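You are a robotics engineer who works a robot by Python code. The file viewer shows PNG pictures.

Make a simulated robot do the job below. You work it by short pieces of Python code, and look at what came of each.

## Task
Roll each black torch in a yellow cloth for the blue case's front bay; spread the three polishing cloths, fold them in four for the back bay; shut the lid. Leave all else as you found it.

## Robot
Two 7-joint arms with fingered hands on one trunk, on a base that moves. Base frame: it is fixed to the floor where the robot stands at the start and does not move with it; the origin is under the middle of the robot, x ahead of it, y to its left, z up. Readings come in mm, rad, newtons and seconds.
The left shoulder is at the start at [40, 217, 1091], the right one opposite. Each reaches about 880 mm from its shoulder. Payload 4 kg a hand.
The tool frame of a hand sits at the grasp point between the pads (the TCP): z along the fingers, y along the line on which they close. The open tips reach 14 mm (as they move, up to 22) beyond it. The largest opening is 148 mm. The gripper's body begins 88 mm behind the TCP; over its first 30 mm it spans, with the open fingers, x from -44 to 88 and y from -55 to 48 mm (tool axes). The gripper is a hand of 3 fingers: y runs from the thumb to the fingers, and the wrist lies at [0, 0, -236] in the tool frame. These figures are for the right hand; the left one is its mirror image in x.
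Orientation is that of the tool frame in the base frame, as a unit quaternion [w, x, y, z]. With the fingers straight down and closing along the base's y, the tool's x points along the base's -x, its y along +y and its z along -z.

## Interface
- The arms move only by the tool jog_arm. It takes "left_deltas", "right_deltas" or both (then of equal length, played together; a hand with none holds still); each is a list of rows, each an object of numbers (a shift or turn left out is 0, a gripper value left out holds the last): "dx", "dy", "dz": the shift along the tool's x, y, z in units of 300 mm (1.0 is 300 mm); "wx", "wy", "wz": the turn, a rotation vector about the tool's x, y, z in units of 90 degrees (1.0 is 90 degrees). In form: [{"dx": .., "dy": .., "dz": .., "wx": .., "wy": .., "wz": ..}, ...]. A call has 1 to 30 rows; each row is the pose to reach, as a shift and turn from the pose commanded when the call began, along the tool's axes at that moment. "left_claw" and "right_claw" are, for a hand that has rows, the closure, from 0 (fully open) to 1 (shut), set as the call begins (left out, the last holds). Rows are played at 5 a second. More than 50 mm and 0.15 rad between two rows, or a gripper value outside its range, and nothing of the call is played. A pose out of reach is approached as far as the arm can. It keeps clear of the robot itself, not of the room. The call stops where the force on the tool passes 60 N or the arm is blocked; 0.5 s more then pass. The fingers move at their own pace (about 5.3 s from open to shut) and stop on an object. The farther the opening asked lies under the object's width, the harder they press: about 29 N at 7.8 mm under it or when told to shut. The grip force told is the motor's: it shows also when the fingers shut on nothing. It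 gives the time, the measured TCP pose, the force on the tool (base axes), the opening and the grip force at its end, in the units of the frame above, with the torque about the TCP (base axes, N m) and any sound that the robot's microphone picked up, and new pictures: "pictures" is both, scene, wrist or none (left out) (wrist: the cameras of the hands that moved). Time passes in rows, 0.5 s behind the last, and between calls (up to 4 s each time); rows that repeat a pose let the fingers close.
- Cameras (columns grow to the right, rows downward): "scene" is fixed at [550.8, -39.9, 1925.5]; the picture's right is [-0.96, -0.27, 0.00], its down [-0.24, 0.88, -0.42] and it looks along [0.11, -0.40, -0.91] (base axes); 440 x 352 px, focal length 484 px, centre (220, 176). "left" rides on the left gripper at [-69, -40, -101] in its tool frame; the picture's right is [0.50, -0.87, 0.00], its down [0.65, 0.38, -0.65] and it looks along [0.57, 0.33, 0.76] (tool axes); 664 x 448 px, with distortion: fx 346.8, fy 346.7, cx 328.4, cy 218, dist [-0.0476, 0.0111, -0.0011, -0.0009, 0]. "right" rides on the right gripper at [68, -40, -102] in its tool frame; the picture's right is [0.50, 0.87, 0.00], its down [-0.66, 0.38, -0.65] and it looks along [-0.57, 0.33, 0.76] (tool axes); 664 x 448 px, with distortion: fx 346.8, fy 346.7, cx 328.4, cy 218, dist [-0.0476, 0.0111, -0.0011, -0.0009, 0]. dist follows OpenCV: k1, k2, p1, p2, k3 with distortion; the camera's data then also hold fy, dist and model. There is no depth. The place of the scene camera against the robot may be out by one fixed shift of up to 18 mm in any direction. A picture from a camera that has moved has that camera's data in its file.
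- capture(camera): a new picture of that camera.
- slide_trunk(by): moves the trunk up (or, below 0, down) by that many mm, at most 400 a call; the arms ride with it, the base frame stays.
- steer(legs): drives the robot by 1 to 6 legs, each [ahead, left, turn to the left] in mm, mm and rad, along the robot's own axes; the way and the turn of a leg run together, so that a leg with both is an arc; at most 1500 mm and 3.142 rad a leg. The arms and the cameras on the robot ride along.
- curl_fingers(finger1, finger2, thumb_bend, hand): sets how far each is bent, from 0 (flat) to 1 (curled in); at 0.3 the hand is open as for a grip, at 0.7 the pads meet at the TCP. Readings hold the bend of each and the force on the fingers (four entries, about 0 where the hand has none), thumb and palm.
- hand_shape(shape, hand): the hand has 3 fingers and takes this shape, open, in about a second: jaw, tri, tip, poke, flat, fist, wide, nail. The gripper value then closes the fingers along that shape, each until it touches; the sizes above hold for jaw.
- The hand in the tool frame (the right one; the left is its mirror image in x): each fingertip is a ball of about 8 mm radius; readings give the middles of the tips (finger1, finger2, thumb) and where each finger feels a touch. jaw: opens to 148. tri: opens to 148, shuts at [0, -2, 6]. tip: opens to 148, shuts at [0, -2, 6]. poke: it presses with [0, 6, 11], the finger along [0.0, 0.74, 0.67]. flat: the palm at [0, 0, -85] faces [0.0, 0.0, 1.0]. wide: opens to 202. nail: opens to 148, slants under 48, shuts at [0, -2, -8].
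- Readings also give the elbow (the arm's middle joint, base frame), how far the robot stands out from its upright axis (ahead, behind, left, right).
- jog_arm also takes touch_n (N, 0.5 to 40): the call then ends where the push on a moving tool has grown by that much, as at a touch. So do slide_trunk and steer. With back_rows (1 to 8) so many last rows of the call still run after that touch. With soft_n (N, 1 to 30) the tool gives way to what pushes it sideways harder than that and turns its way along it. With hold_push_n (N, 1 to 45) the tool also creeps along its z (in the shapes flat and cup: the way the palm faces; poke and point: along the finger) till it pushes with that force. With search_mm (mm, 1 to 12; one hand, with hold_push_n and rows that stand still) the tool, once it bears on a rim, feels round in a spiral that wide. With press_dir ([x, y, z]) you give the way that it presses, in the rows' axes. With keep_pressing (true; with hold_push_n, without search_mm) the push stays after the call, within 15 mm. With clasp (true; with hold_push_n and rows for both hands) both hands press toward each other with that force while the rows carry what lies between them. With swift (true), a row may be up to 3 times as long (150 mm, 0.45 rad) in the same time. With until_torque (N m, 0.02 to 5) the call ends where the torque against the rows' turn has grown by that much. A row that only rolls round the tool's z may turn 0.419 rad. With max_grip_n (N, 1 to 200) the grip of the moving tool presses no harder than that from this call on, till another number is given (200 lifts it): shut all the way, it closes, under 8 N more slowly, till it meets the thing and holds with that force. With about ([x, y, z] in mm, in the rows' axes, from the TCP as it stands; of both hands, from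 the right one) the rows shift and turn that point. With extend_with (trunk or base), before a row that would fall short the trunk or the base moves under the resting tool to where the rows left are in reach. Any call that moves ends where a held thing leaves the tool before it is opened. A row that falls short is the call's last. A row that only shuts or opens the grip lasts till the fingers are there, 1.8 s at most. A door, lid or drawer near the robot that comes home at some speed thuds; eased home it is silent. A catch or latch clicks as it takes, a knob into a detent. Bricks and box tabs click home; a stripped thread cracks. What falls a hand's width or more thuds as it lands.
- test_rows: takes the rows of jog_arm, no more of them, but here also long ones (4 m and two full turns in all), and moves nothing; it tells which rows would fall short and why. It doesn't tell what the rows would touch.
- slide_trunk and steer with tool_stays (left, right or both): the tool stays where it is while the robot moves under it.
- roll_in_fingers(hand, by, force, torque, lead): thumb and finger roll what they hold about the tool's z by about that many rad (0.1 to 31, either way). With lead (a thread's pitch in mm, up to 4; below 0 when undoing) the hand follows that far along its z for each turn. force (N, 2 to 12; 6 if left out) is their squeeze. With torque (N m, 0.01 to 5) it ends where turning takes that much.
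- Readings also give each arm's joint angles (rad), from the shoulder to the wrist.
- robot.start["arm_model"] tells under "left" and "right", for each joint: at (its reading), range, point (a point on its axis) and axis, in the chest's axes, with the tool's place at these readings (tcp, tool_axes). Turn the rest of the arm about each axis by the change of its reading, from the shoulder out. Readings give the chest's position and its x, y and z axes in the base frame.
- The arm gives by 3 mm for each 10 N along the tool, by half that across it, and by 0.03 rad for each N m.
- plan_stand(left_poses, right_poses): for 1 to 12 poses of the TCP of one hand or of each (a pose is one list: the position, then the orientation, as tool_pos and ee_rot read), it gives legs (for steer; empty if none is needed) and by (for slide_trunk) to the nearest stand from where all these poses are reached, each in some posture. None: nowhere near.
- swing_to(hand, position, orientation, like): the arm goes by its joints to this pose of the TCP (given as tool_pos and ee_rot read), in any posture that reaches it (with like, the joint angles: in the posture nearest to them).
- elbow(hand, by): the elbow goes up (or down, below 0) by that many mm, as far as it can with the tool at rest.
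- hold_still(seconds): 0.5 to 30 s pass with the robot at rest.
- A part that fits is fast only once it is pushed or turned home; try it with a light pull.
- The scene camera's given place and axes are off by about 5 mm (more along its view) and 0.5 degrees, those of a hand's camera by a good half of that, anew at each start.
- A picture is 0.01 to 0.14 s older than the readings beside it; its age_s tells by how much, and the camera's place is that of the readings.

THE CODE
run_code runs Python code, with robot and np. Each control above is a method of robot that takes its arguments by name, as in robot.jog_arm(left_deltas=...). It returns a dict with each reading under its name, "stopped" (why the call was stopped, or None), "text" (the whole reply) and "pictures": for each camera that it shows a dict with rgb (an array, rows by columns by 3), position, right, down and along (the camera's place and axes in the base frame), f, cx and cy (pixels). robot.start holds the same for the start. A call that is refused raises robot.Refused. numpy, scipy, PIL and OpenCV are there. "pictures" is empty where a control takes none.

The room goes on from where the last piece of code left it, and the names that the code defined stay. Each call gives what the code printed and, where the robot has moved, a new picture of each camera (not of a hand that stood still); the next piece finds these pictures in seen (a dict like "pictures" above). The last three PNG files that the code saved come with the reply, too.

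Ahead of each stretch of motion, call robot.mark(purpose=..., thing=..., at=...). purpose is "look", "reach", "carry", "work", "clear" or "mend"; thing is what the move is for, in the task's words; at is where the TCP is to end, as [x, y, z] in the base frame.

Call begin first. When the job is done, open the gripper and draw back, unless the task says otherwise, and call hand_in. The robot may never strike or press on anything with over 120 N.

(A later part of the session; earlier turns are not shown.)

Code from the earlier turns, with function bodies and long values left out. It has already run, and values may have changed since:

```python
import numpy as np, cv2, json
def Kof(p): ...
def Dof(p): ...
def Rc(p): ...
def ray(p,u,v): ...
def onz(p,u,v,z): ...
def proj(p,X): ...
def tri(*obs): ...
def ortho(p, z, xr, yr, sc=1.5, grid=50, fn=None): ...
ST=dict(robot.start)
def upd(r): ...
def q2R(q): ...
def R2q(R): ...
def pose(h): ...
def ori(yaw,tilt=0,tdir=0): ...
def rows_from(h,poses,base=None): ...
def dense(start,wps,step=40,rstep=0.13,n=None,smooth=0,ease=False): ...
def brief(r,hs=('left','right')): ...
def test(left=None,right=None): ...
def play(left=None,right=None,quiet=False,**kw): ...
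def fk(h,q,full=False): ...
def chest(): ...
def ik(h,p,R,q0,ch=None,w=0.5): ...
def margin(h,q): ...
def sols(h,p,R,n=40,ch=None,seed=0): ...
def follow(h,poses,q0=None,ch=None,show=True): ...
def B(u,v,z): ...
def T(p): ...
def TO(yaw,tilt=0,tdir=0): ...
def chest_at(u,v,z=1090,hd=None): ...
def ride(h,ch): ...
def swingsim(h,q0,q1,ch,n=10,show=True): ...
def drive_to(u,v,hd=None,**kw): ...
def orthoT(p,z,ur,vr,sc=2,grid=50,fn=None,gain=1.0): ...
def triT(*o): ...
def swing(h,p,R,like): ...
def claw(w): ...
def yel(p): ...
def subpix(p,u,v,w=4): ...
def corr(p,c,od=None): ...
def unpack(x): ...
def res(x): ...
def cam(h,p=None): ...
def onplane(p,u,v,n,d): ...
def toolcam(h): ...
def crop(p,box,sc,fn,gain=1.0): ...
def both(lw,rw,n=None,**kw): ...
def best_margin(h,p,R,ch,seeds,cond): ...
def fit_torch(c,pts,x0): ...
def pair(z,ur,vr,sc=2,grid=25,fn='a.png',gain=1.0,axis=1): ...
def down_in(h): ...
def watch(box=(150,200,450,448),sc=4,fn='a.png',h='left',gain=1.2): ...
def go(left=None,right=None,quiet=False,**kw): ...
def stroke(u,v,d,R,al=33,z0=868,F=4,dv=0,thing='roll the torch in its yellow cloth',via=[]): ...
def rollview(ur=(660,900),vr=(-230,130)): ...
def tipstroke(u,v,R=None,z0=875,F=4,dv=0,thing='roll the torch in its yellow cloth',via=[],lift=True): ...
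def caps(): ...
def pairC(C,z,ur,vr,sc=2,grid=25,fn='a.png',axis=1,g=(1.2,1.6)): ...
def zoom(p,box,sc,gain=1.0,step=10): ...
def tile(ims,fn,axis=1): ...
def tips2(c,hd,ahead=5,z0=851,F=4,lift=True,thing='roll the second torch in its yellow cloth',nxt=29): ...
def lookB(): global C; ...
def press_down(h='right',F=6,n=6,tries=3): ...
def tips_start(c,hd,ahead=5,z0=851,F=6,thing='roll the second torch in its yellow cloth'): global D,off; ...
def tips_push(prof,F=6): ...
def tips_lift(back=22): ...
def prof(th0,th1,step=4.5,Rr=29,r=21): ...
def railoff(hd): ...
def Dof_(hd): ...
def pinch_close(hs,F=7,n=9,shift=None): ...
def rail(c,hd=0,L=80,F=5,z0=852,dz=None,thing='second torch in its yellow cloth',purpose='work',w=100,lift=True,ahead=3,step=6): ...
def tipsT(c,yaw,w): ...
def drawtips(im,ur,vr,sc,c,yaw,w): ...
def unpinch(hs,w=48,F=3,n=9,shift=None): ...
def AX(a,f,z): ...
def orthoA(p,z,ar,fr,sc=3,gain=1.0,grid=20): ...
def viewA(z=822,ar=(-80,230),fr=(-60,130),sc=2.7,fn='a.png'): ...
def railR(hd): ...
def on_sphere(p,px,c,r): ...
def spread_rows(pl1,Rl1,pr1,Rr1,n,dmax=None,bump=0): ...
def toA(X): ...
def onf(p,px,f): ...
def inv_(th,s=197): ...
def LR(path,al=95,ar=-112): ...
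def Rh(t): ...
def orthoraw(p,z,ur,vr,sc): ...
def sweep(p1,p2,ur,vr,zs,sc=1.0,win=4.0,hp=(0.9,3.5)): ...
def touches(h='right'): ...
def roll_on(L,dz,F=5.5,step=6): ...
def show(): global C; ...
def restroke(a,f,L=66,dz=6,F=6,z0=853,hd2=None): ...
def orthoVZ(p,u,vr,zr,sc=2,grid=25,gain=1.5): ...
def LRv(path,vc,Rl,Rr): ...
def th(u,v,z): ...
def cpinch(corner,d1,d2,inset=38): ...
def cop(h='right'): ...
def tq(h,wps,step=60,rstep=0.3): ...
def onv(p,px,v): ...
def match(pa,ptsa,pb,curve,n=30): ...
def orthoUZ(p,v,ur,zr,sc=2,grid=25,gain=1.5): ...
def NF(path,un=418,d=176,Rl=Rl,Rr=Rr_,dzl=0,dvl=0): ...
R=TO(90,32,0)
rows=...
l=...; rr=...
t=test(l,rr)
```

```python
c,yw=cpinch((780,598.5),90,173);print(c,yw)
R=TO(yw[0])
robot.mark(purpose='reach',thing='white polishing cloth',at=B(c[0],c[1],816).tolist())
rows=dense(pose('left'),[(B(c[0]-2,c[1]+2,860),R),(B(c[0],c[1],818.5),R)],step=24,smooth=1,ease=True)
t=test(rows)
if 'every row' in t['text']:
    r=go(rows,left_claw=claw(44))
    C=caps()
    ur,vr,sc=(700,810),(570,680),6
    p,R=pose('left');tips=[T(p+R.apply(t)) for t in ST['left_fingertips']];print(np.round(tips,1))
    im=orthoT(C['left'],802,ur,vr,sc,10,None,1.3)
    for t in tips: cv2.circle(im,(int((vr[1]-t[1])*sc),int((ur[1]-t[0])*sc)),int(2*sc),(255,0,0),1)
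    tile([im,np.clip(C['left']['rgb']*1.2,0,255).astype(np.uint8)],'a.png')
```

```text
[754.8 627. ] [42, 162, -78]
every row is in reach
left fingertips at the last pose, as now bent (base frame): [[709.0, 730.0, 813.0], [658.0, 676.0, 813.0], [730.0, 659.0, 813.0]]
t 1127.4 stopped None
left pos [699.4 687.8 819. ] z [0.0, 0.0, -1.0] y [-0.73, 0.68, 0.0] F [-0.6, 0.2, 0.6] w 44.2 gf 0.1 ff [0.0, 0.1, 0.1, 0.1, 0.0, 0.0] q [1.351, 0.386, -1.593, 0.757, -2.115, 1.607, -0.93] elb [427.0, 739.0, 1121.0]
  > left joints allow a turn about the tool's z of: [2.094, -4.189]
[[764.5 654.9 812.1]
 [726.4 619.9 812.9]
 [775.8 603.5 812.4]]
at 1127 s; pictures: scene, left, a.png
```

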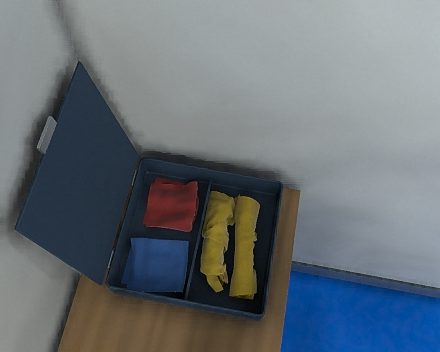

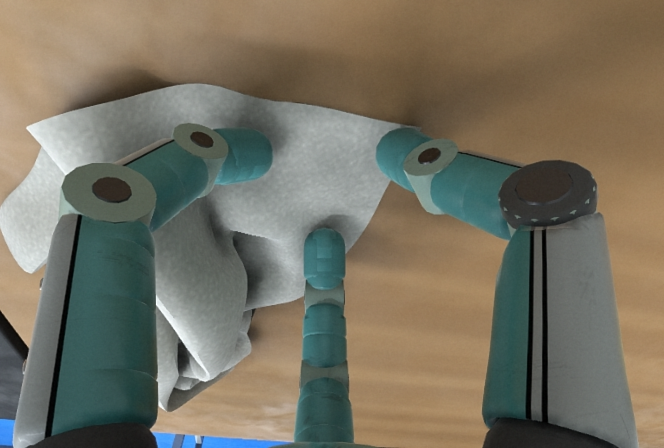

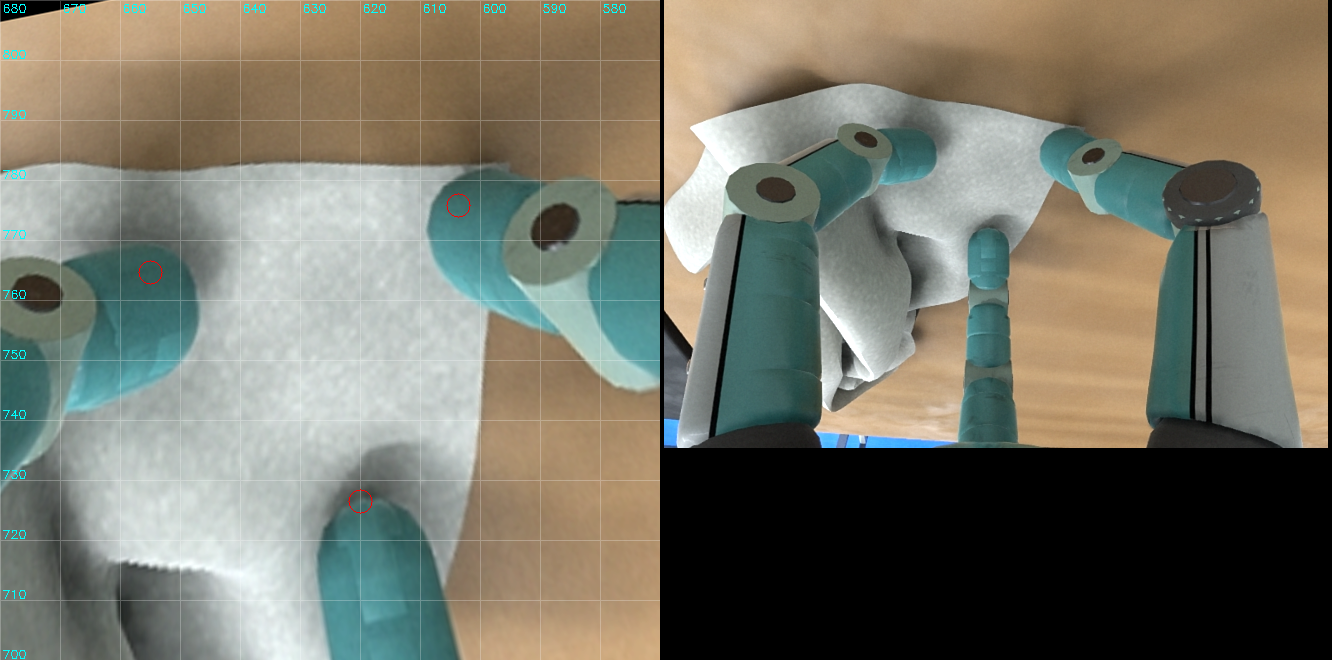

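```python
robot.mark(purpose='work',thing='white polishing cloth',at=B(680,470,1140).tolist())
pinch_close(['left'],F=7,n=9)
R=TO(42)
rows=dense(pose('left'),[(B(752,628,845),R),(B(720,630,1000),R),(B(700,590,1140),R),(B(680,470,1140),R)],step=28,smooth=2,ease=True)
t=test(rows)
if 'every row' in t['text']:
    r=go(rows)
    C=caps()
    tile([zoom(C['left'],(220,0,480,260),2.6,1.2,20),np.rot90(zoom(C['right'],(150,130,400,448),2.6,1.7,20),2)],'a.png')
```

```text
pressed [([755.365660356096, 625.9327513038434, 815.3], [-1.2, 1.0, 7.4])]
shut [([756.4424748998806, 624.4359311949813, 815.4], [1.1, -0.4, 6.5], 1.3, 28.6)]
every row is in reach
left fingertips at the last pose, as now bent (base frame): [[638.0, 539.0, 1130.0], [627.0, 528.0, 1130.0], [641.0, 524.0, 1130.0]]
t 1137.7 stopped None
left pos [ 636.6  528.5 1136. ] z [-0.01, -0.0, -1.0] y [-0.73, 0.68, 0.0] F [-0.2, 0.0, 0.3] w 1.3 gf 29.1 ff [0.0, 0.0, 0.0, 0.1, 0.0, 0.0] q [1.915, 0.302, -1.616, 1.189, -2.042, 2.171, -0.688] elb [425.0, 709.0, 1319.0]
  > left joints allow a turn about the tool's z of: [2.269, -4.014]
at 1138 s; pictures: scene, left, a.png
```

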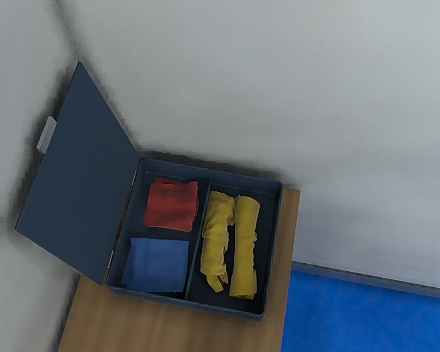

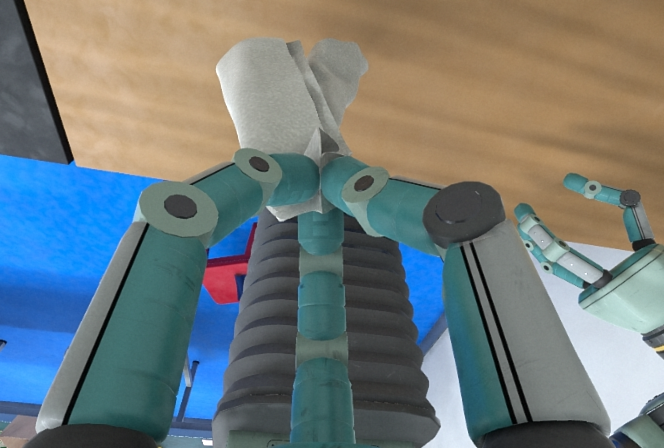

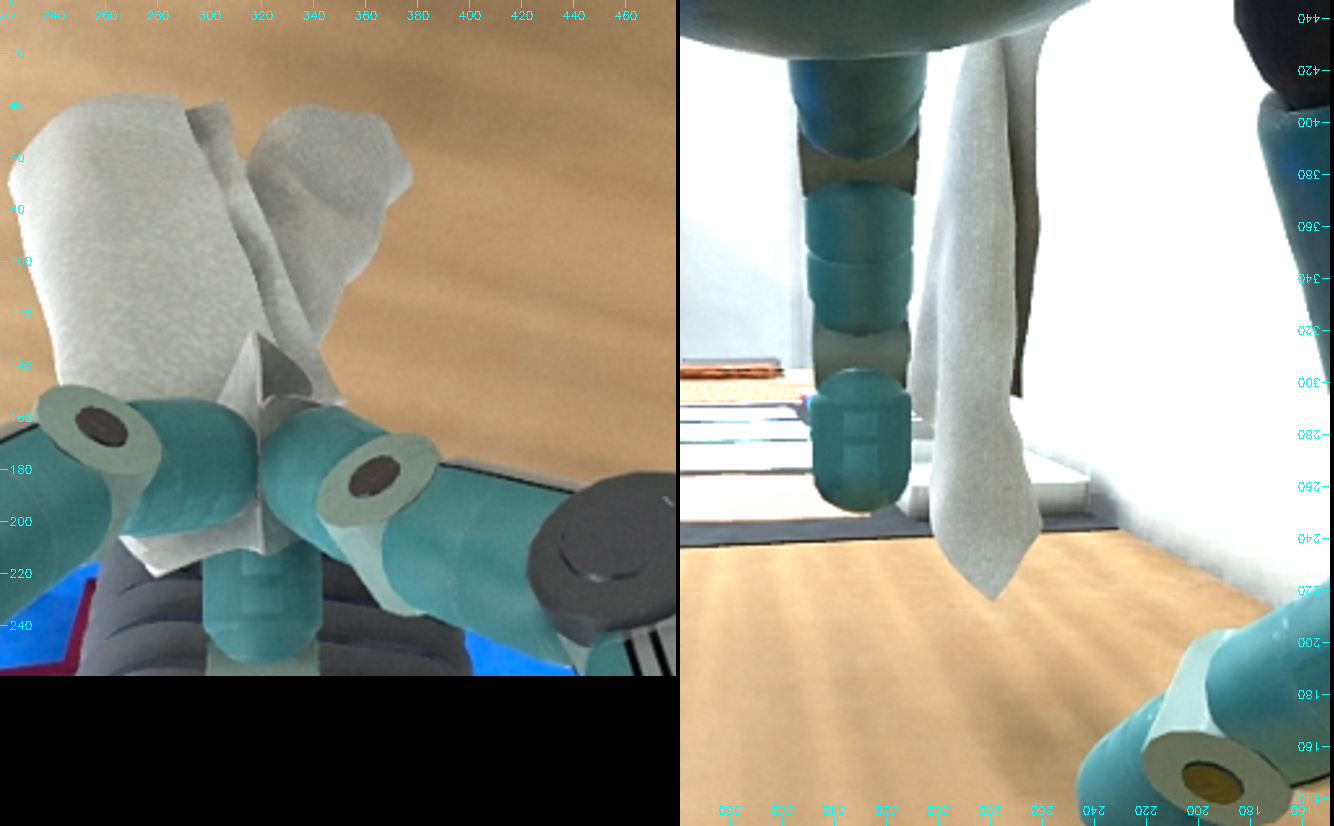

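```python
L,Rr=C['left'],C['right']
for a,b in [((305,38),(268,295)),((291,41),(268,295)),((378,68),(280,217)),((222,68),(303,285)),((240,45),(303,285)),((365,43),(261,245))]: print(a,b,triT((L,*a),(Rr,*b)))
tile([zoom(L,(210,20,390,170),4.5,1.25,20),np.rot90(zoom(Rr,(245,200,325,350),5.5,1.8,10),2)],'a.png')
print(T(L['position']),T(Rr['position']))
```

```text
(305, 38) (268, 295) (array([682.5, 489.9, 942.9]), [1.6, 1.6])
(291, 41) (268, 295) (array([681.7, 499.1, 943.1]), [2.0, 2.0])
(378, 68) (280, 217) (array([649.5, 412.4, 866.8]), [3.5, 3.5])
(222, 68) (303, 285) (array([646.5, 554.2, 926.5]), [4.7, 4.7])
(240, 45) (303, 285) (array([655.5, 544.1, 923.3]), [7.0, 7.0])
(365, 43) (261, 245) (array([676.5, 435.8, 891.7]), [2.5, 2.5])
[ 756.5  487.8 1235.5] [542.8  68.4 979.8]
at 1138 s; pictures: a.png
```

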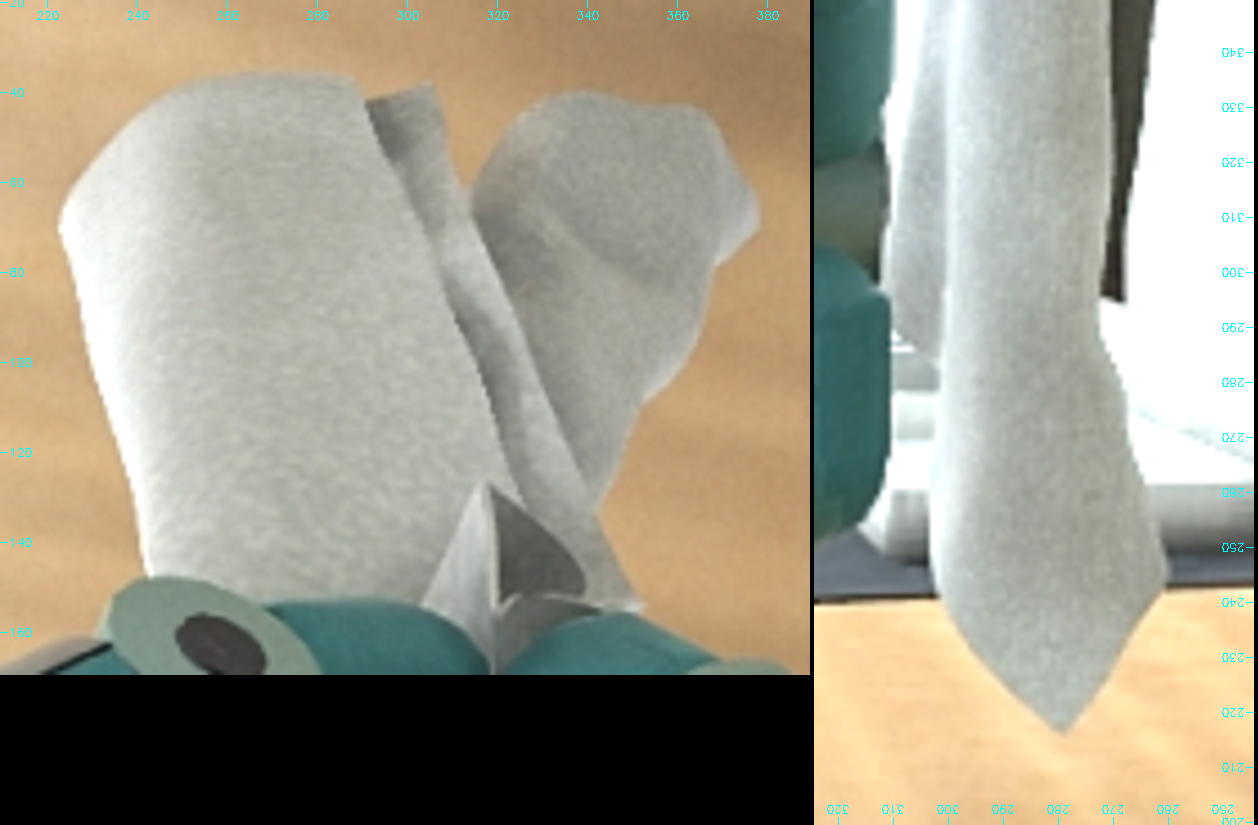

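```python
robot.mark(purpose='reach',thing='white polishing cloth',at=B(555,425,985).tolist())
l,rr=both([(B(650,480,1140),TO(-32))],[(B(548,320,955),TO(38,48,60)),(B(552,425,985),TO(24,62,24))],step=26,rstep=.11,smooth=2,ease=True)
t=test(l,rr)
if 'every row' in t['text']:
    r=go(l,rr,right_claw=claw(56))
    Cp=C;C=caps()
    tile([zoom(C['left'],(220,0,480,260),2.4,1.2,20),zoom(C['right'],(130,0,470,360),2.4,1.7,20)],'a.png')
```

```text
every row is in reach
left fingertips at the last pose, as now bent (base frame): [[617.0, 535.0, 1134.0], [603.0, 542.0, 1134.0], [603.0, 527.0, 1134.0]]
right fingertips at the last pose, as now bent (base frame): [[493.0, 484.0, 950.0], [524.0, 501.0, 1015.0], [539.0, 436.0, 982.0]]
t 1141.6 stopped None
left pos [ 606.2  534.9 1139.9] z [0.0, -0.0, -1.0] y [0.46, 0.89, -0.0] F [0.2, 0.0, 0.1] w 1.3 gf 29.1 ff [0.0, 0.0, 0.0, 0.0, 0.0, 0.1] q [1.981, 0.375, -1.682, 1.368, -1.909, 2.072, -1.836] elb [409.0, 735.0, 1336.0]
right pos [513.8 471.9 984.4] z [0.78, 0.42, -0.47] y [-0.48, 0.88, -0.0] F [0.3, 0.3, -1.3] w 55.4 gf 0.0 ff [0.0, 0.1, 0.0, 0.1, 0.2, 0.2] q [0.73, 0.185, -1.187, 2.409, 0.714, -2.227, 0.127] elb [385.0, 152.0, 935.0]
  > left joints allow a turn about the tool's z of: [1.047, -5.236]
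  > right joints allow a turn about the tool's z of: [0.873, -4.712]
at 1142 s; pictures: scene, right, left, a.png
```

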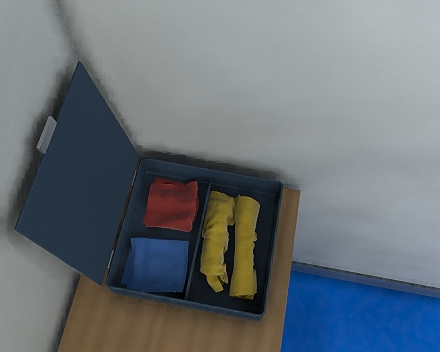

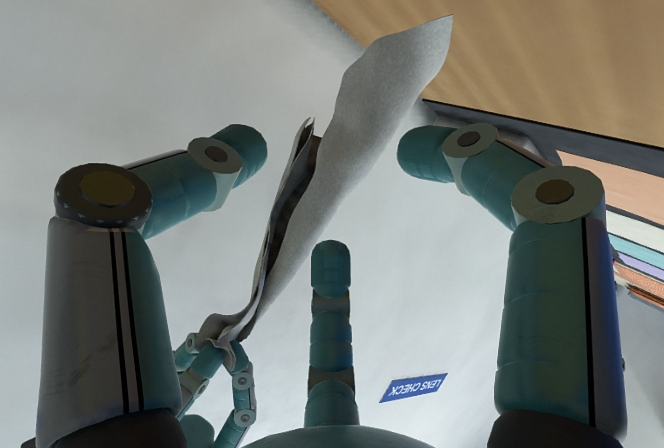

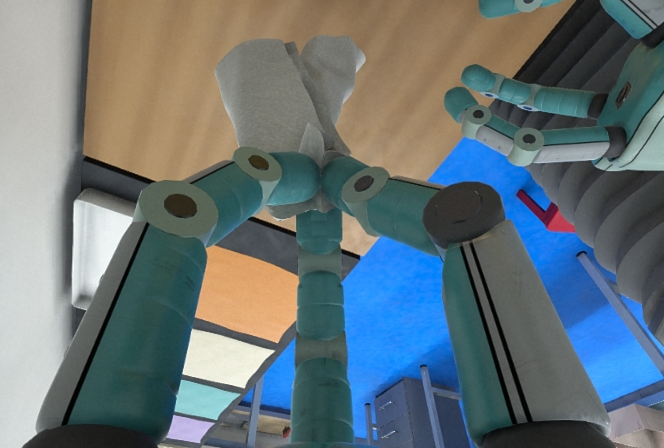

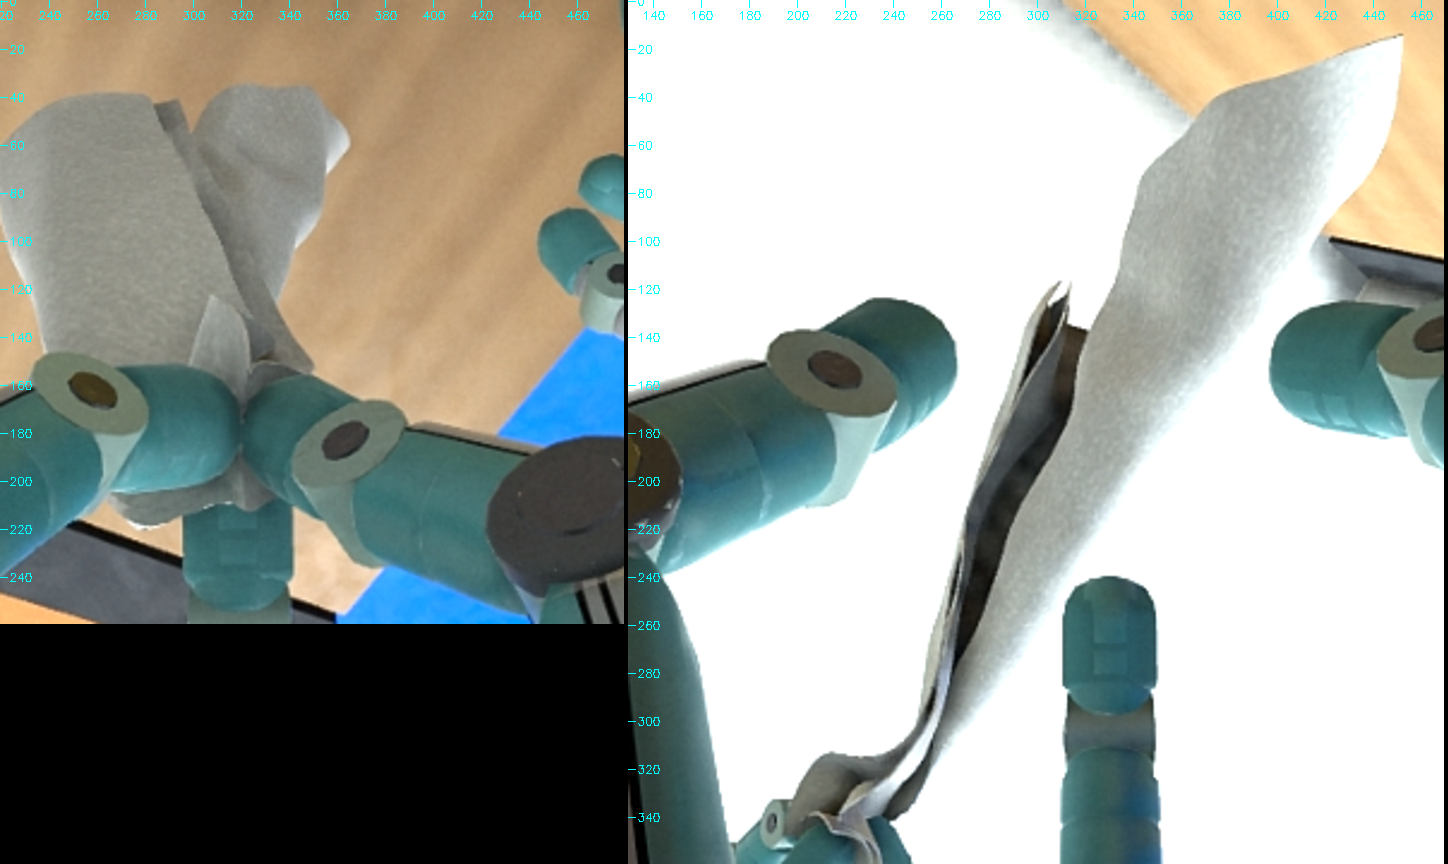

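```python
L,Rr=C['left'],C['right']
print(triT((L,293,41),(Rr,313,119)),triT((L,282,39),(Rr,309,117)))
print('inner hem');match(Rr,[(311,130),(298,155),(285,182),(272,212),(264,260)],L,[(293,41),(300,62),(312,90),(330,120),(350,153)])
print('lobe edge');match(Rr,[(343,75),(335,110),(320,145),(313,175),(290,222)],L,[(345,36),(318,35),(305,45),(299,58),(303,80),(320,110)])
print('tip',triT((L,364,57),(Rr,452,14)))
```

```text
(array([675.2, 486.2, 948.3]), [0.6, 0.6]) (array([683.7, 488.5, 947.7]), [0.0, 0.0])
inner hem
(311, 130) [295.0, 48.0] [672.0, 487.0, 956.0] [0.1, 0.1]
(298, 155) [297.0, 54.0] [670.0, 485.0, 977.0] [0.0, 0.0]
(285, 182) [300.0, 63.0] [667.0, 483.0, 999.0] [0.1, 0.1]
(272, 212) [305.0, 75.0] [663.0, 481.0, 1022.0] [0.0, 0.0]
(264, 260) [323.0, 109.0] [649.0, 483.0, 1054.0] [0.1, 0.1]
lobe edge
(343, 75) [315.0, 37.0] [659.0, 482.0, 914.0] [0.0, 0.0]
(335, 110) [301.0, 53.0] [665.0, 494.0, 936.0] [0.1, 0.1]
(320, 145) [300.0, 65.0] [664.0, 495.0, 963.0] [0.1, 0.1]
(313, 175) [303.0, 80.0] [659.0, 497.0, 985.0] [0.1, 0.1]
(290, 222) [313.0, 98.0] [653.0, 492.0, 1023.0] [0.1, 0.1]
tip (array([601.1, 487.9, 865.9]), [2.1, 2.1])
at 1142 s; pictures: none, as the robot has not moved
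```

```python
robot.mark(purpose='reach',thing='white polishing cloth',at=B(655,486,966).tolist())
l,rr=both([(B(688,480,1218),TO(-18))],[(B(560,440,980),TO(24,64,24)),(B(592,455,975),TO(24,68,24))],step=16,smooth=1,ease=True)
t=test(l,rr)
if 'every row' in t['text']:
    r=go(l,rr,right_claw=claw(60))
    Cp=C;C=caps()
    tile([zoom(C['left'],(220,0,480,260),2.4,1.2,20),zoom(C['right'],(130,0,470,360),2.4,1.7,20)],'a.png')
```

```text
every row is in reach
left fingertips at the last pose, as now bent (base frame): [[655.0, 538.0, 1212.0], [640.0, 543.0, 1212.0], [643.0, 529.0, 1213.0]]
right fingertips at the last pose, as now bent (base frame): [[537.0, 516.0, 945.0], [558.0, 527.0, 1002.0], [574.0, 474.0, 974.0]]
t 1143.7 stopped None
left pos [ 645.3  535.1 1218.9] z [0.01, 0.0, -1.0] y [0.23, 0.97, 0.0] F [-0.8, 0.4, -0.1] w 1.3 gf 29.5 ff [0.1, 0.1, 0.1, 0.0, 0.0, 0.1] q [2.114, 0.197, -1.805, 0.92, -1.89, 2.25, -1.976] elb [406.0, 671.0, 1381.0]
right pos [551.3 503.4 975.6] z [0.81, 0.45, -0.38] y [-0.49, 0.87, 0.0] F [-0.1, 0.5, -1.2] w 59.3 gf 0.2 ff [0.1, 0.0, 0.1, 0.0, 0.0, 0.0] q [0.812, 0.211, -1.304, 2.234, 0.45, -1.892, 0.087] elb [403.0, 145.0, 955.0]
  > left joints allow a turn about the tool's z of: [1.047, -5.411]
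  > right joints allow a turn about the tool's z of: [1.222, -4.712]
at 1144 s; pictures: scene, right, left, a.png
```

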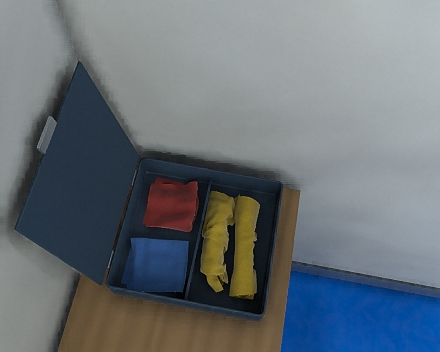

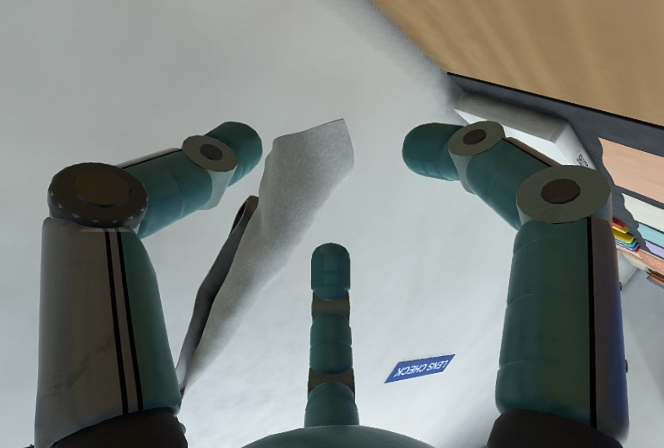

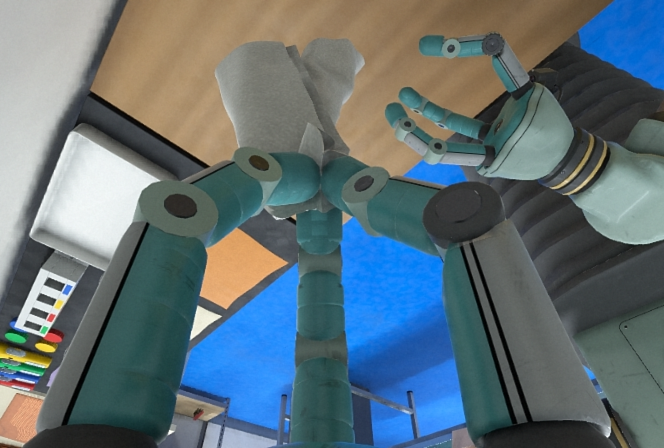

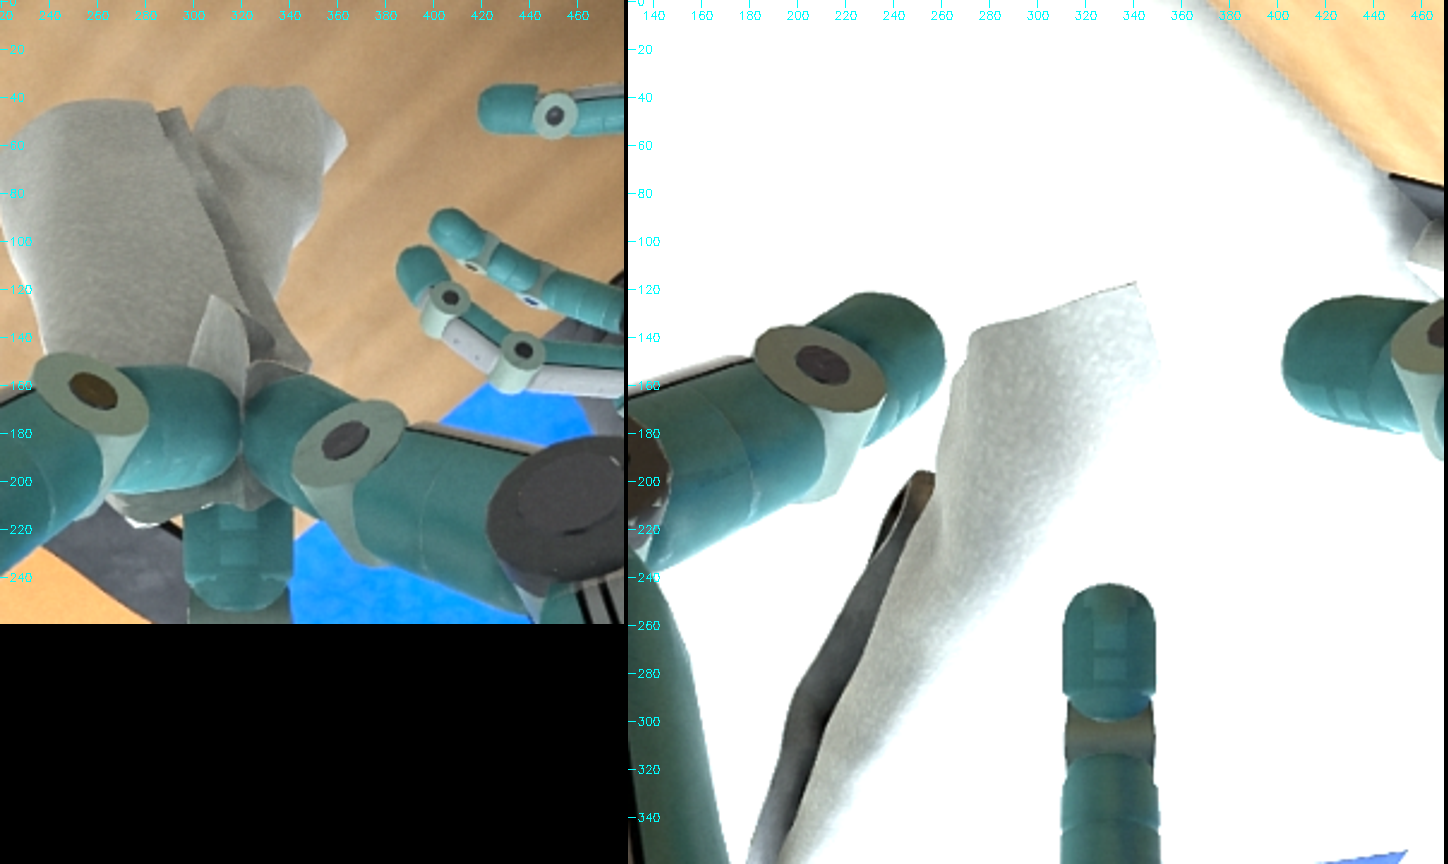

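```python
C=caps()
tile([np.clip(C['left']['rgb']*1.2,0,255).astype(np.uint8),np.clip(C['right']['rgb']*1.5,0,255).astype(np.uint8)],'a.png')
for h in('left','right'): print(h,T(pose(h)[0]),T(C[h]['position']))
```

```text
left [ 688.4  478.4 1218.9] [ 739.   419.5 1319.1]
right [592.  454.8 975.6] [498.3 367.4 950.7]
at 1145 s; pictures: a.png
```

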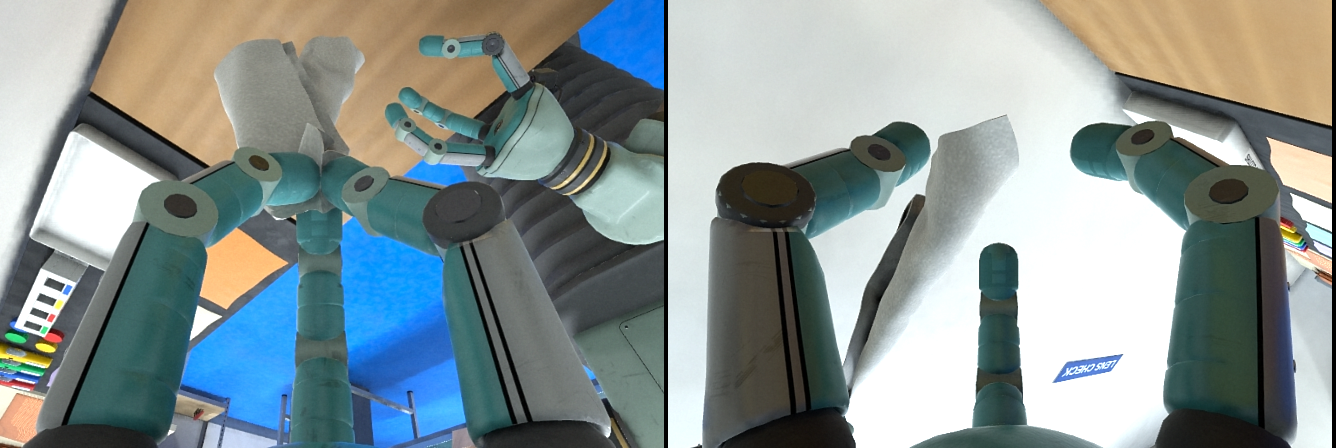

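```python
a=zoom(C['left'],(200,20,440,160),3.5,1.3)
b=zoom(C['right'],(170,90,400,400),2.2,1.1,20)
tile([a,b],'a.png')
print(triT((C['right'],338,116),(C['left'],363,59)))
for h in('left','right'):
    p,R=pose(h);print(h,T(p),np.round([T(R.apply(e))for e in np.eye(3)],2).tolist(),ST[h+'_gripper_width'])
```

```text
(array([640.8, 475.7, 945.8]), [1.4, 1.4])
left [ 688.4  478.4 1218.9] [[-0.95, 0.31, -0.01], [0.31, 0.95, 0.0], [0.01, 0.0, -1.0]] 1.3
right [592.  454.8 975.6] [[-0.34, -0.15, -0.93], [-0.41, 0.91, 0.0], [0.84, 0.38, -0.38]] 59.3
at 1145 s; pictures: a.png
```

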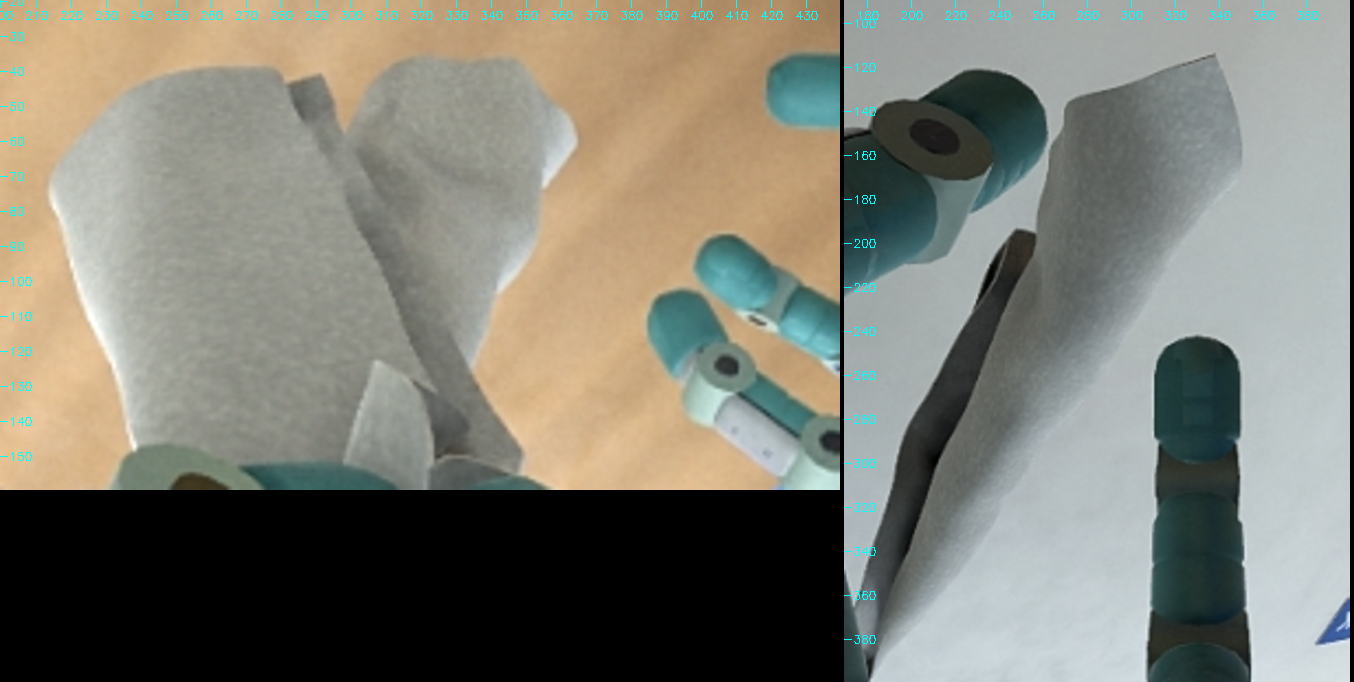

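```python
print('left hem (near, -v side)')
match(C['right'],[(346,140),(350,160),(340,180),(320,212),(300,242)],C['left'],[(364,59),(355,48),(347,37),(320,36),(305,43),(298,57)])
print('other')
match(C['right'],[(346,140),(350,160),(340,180),(320,212),(300,242)],C['left'],[(364,59),(355,72),(352,90),(342,102),(334,125),(349,150)])
print('other hem')
match(C['right'],[(305,125),(272,134),(263,160),(257,195)],C['left'],[(364,59),(355,48),(347,37),(320,36),(305,43),(298,57)])
match(C['right'],[(305,125),(272,134),(263,160),(257,195)],C['left'],[(364,59),(355,72),(352,90),(342,102),(334,125),(349,150)])
tile([orthoVZ(C['right'],655,(400,560),(900,1100),3,25,1.1),orthoUZ(C['right'],478,(580,760),(900,1100),3,25,1.1)],'a.png')
```

```text
left hem (near, -v side)
(346, 140) [364.0, 59.0] [638.0, 478.0, 953.0] [6.9, 6.9]
(350, 160) [364.0, 59.0] [636.0, 480.0, 959.0] [11.1, 11.1]
(340, 180) [364.0, 59.0] [638.0, 480.0, 970.0] [12.8, 12.8]
(320, 212) [364.0, 59.0] [641.0, 478.0, 990.0] [15.0, 15.0]
(300, 242) [364.0, 59.0] [645.0, 476.0, 1010.0] [16.8, 16.8]
other
(346, 140) [355.0, 73.0] [640.0, 489.0, 955.0] [0.1, 0.1]
(350, 160) [353.0, 83.0] [637.0, 495.0, 963.0] [0.1, 0.1]
(340, 180) [352.0, 88.0] [638.0, 496.0, 975.0] [0.0, 0.0]
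(320, 212) [348.0, 95.0] [643.0, 499.0, 998.0] [0.1, 0.1]
(300, 242) [342.0, 103.0] [649.0, 502.0, 1022.0] [0.0, 0.0]
other hem
(305, 125) [357.0, 51.0] [654.0, 471.0, 958.0] [0.0, 0.0]
(272, 134) [346.0, 37.0] [674.0, 467.0, 971.0] [0.2, 0.2]
(263, 160) [317.0, 37.0] [696.0, 482.0, 992.0] [0.0, 0.0]
(257, 195) [363.0, 57.0] [658.0, 465.0, 1003.0] [0.0, 0.0]
(305, 125) [364.0, 59.0] [646.0, 469.0, 958.0] [3.1, 3.1]
(272, 134) [364.0, 59.0] [652.0, 463.0, 971.0] [7.8, 7.8]
(263, 160) [364.0, 59.0] [654.0, 464.0, 985.0] [5.3, 5.3]
(257, 195) [364.0, 59.0] [656.0, 465.0, 1003.0] [0.5, 0.5]
at 1145 s; pictures: a.png
```

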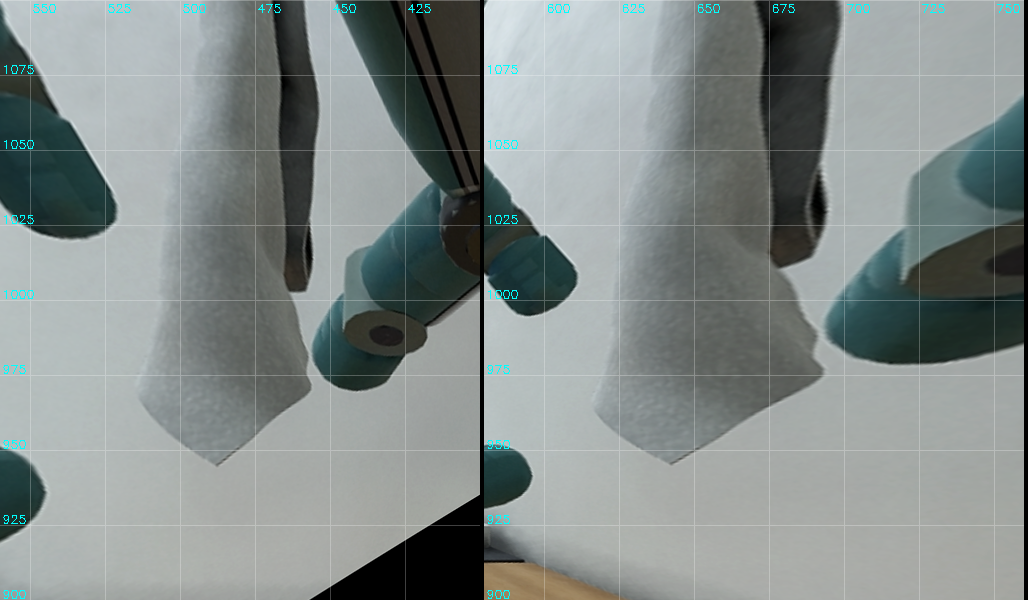

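```python
Rg=pose('right')[1]
tg=B(645,488,969)
robot.mark(purpose='reach',thing='white polishing cloth, lowest corner',at=[float(x) for x in tg])
rows=dense(pose('right'),[(B(612,472,973),Rg),(tg,Rg)],step=14,ease=True)
if 'every row' in test(right=rows)['text']:
    r=go(right=rows,right_claw=claw(76))
C=caps()
tile([np.clip(C['left']['rgb']*1.2,0,255).astype(np.uint8),np.clip(C['right']['rgb']*1.1,0,255).astype(np.uint8)],'a.png')
```

```text
every row is in reach
right fingertips at the last pose, as now bent (base frame): [[586.0, 554.0, 937.0], [608.0, 566.0, 998.0], [625.0, 510.0, 967.0]]
t 1146.4 stopped None
right pos [601.6 540.9 969.6] z [0.81, 0.45, -0.38] y [-0.49, 0.87, 0.0] F [-0.3, 0.3, -1.0] w 75.4 gf 0.0 ff [0.1, 0.0, 0.0, 0.0, 0.0, 0.0] q [0.911, 0.155, -1.328, 2.0, 0.417, -1.689, 0.061] elb [426.0, 167.0, 981.0]
  > right joints allow a turn about the tool's z of: [1.396, -4.538]
at 1146 s; pictures: scene, right, a.png
```

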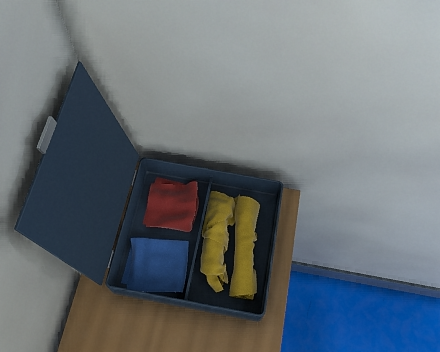

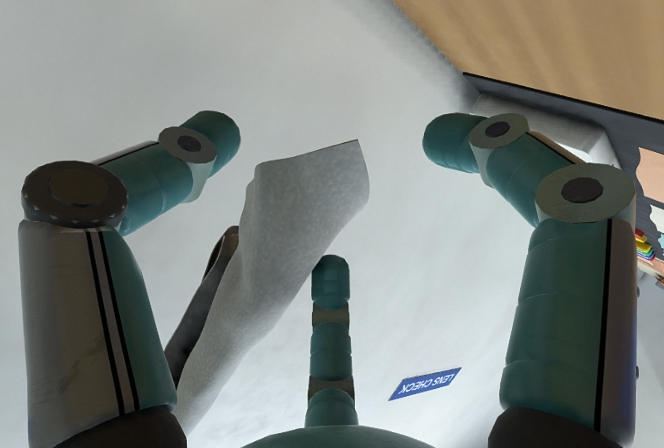

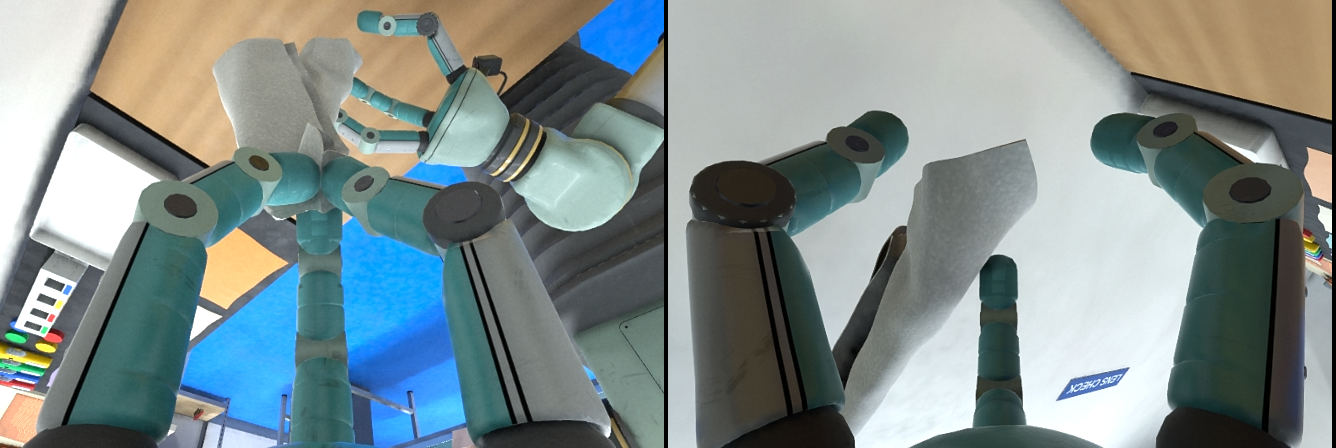

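```python
robot.mark(purpose='reach',thing='white polishing cloth, lowest corner',at=[float(x) for x in pose('right')[0]])
p,R=pose('right')
r=go(right=[(p,R)]*8,right_claw=1.0,max_grip_n=15)
if ST['right_gripper_width']>10:
    r=go(right=[(p,R)]*3,right_claw=1.0)
C=caps()
tile([np.clip(C['left']['rgb']*1.2,0,255).astype(np.uint8),np.clip(C['right']['rgb']*1.1,0,255).astype(np.uint8)],'a.png')
```

```text
t 1151.6 stopped None
right pos [601.6 541.  969.4] z [0.81, 0.45, -0.38] y [-0.49, 0.87, 0.0] F [-0.2, 0.7, -1.0] w 0.0 gf 15.0 ff [0.1, 0.0, 0.0, 0.1, 0.1, 0.0] q [0.911, 0.155, -1.328, 2.0, 0.417, -1.688, 0.061] elb [426.0, 167.0, 981.0]
  > right joints allow a turn about the tool's z of: [1.396, -4.538]
at 1152 s; pictures: scene, right, a.png
```

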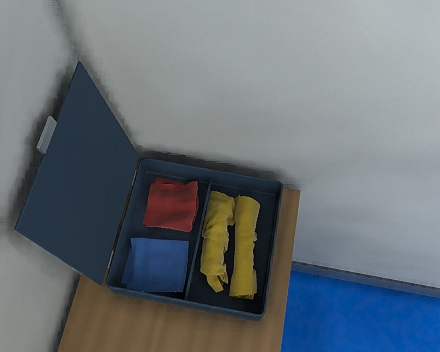

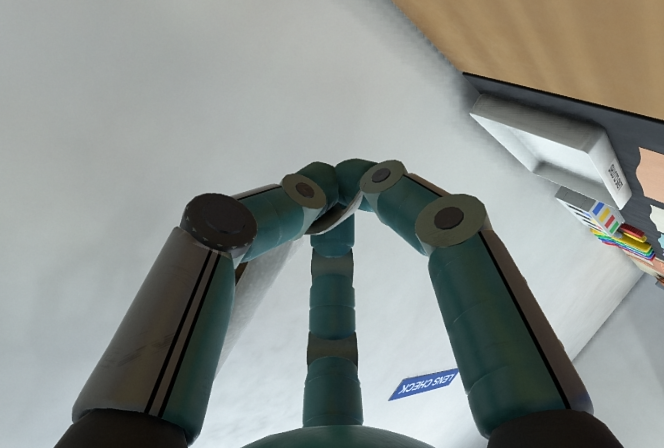

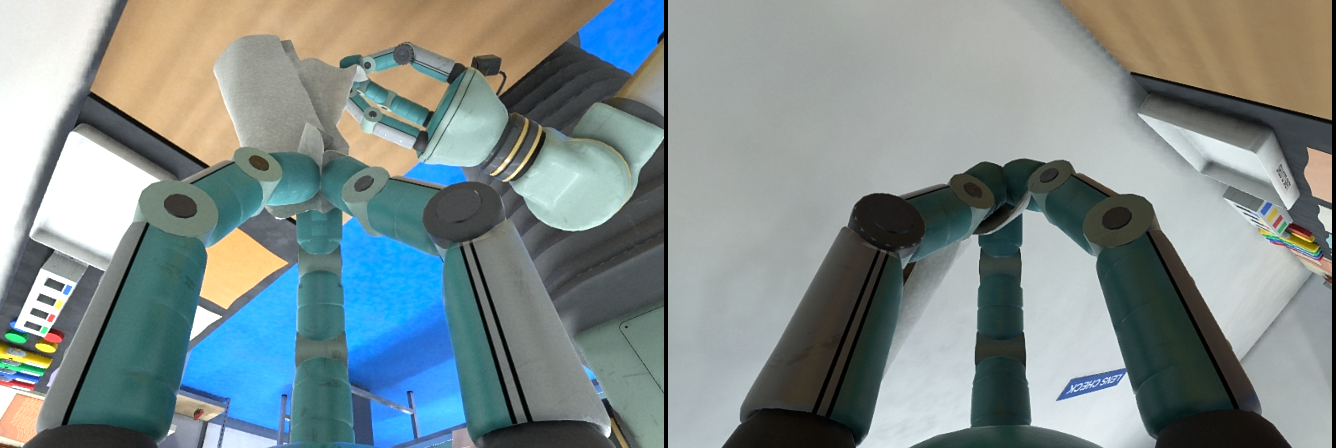

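```python
a=zoom(C['left'],(260,20,440,160),4,1.3)
b=zoom(C['right'],(220,130,420,330),3,1.6,20)
tile([a,b],'a.png')
print(ST['left_ft_force'],ST['right_ft_force'],ST['left_finger forces'],ST['right_finger forces'],ST['left_gripper_width'],ST['left_gripper_force'])
print([k for k in ST])
```

```text
[-0.5, 0.4, 0.0] [-0.2, 0.7, -1.0] [0.1, 0.1, 0.1, 0.1, 0.0, 0.0] [0.1, 0.0, 0.0, 0.1, 0.1, 0.0] 1.3 28.8
['stopped', 'text', 't', 'left_tool_pos', 'left_ee_rot', 'left_ft_force', 'left_ft_torque', 'left_gripper_width', 'left_gripper_force', 'left_shape', 'left_bend', 'left_finger forces', 'left_fingertips', 'left_joint angles', 'left_elbow', 'right_tool_pos', 'right_ee_rot', 'right_ft_force', 'right_ft_torque', 'right_gripper_width', 'right_gripper_force', 'right_shape', 'right_bend', 'right_finger forces', 'right_fingertips', 'right_joint angles', 'right_elbow', 'trunk travel left (down, up)', 'robot x, y, heading', 'stands out', 'chest position', 'chest axes', 'pictures', 'arm_model', "left joints allow a turn about the tool's z of", "right joints allow a turn about the tool's z of", 'left_mean force', 'left_touch', 'right_mean force', 'right_touch', 'stopped in row 3 (right hand)', 'stopped in row 4 (right hand)', 'stopped in row 11 (right hand)', 'stopped in row 15 (right hand)', 'right hand out of reach, approached as far as the arm can', 'stopped in row 2 (right hand)']
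at 1152 s; pictures: a.png
```

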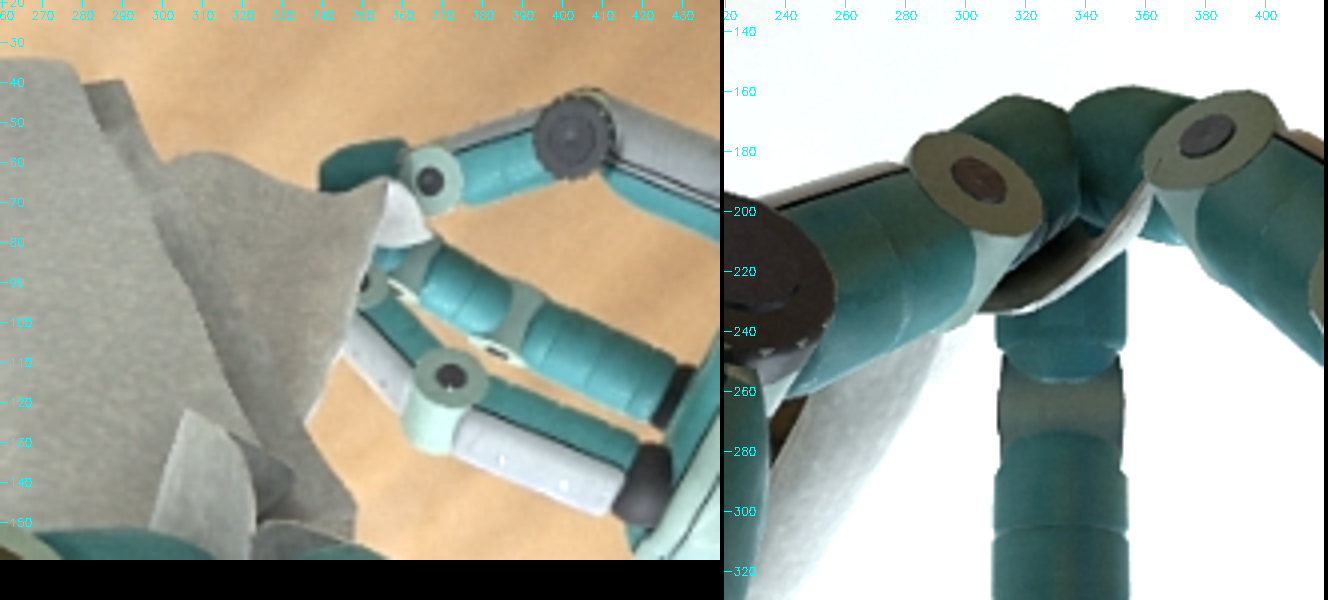

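```python
pl1,Rl1=B(600,570,1000),TO(136)
pr1,Rr1=B(434,404,1000),TO(15)
l,r_=spread_rows(pl1,Rl1,pr1,Rr1,24)
for i in range(0,24,3): print(np.round(T(l[i][0])),np.round(T(r_[i][0])),round(np.linalg.norm(l[i][0]-r_[i][0])))
res=test(l,r_)
print(max((l[i][1].inv()*l[i+1][1]).magnitude() for i in range(23)))
```

```text
[ 687.  480. 1217.] [641. 486. 968.] 252
[ 683.  487. 1207.] [625. 480. 965.] 250
[ 677.  500. 1190.] [597. 468. 961.] 245
[ 669.  522. 1157.] [554. 447. 962.] 239
[ 657.  546. 1108.] [507. 425. 973.] 235
[ 637.  561. 1059.] [472. 411. 988.] 234
[ 618.  567. 1026.] [451. 406. 996.] 234
[ 606.  569. 1008.] [439. 404. 999.] 235
every row is in reach
left fingertips at the last pose, as now bent (base frame): [[537.0, 621.0, 994.0], [548.0, 611.0, 994.0], [552.0, 625.0, 995.0]]
right fingertips at the last pose, as now bent (base frame): [[391.0, 441.0, 991.0], [405.0, 448.0, 992.0], [399.0, 435.0, 992.0]]
0.1785174179346478
at 1152 s; pictures: scene
```

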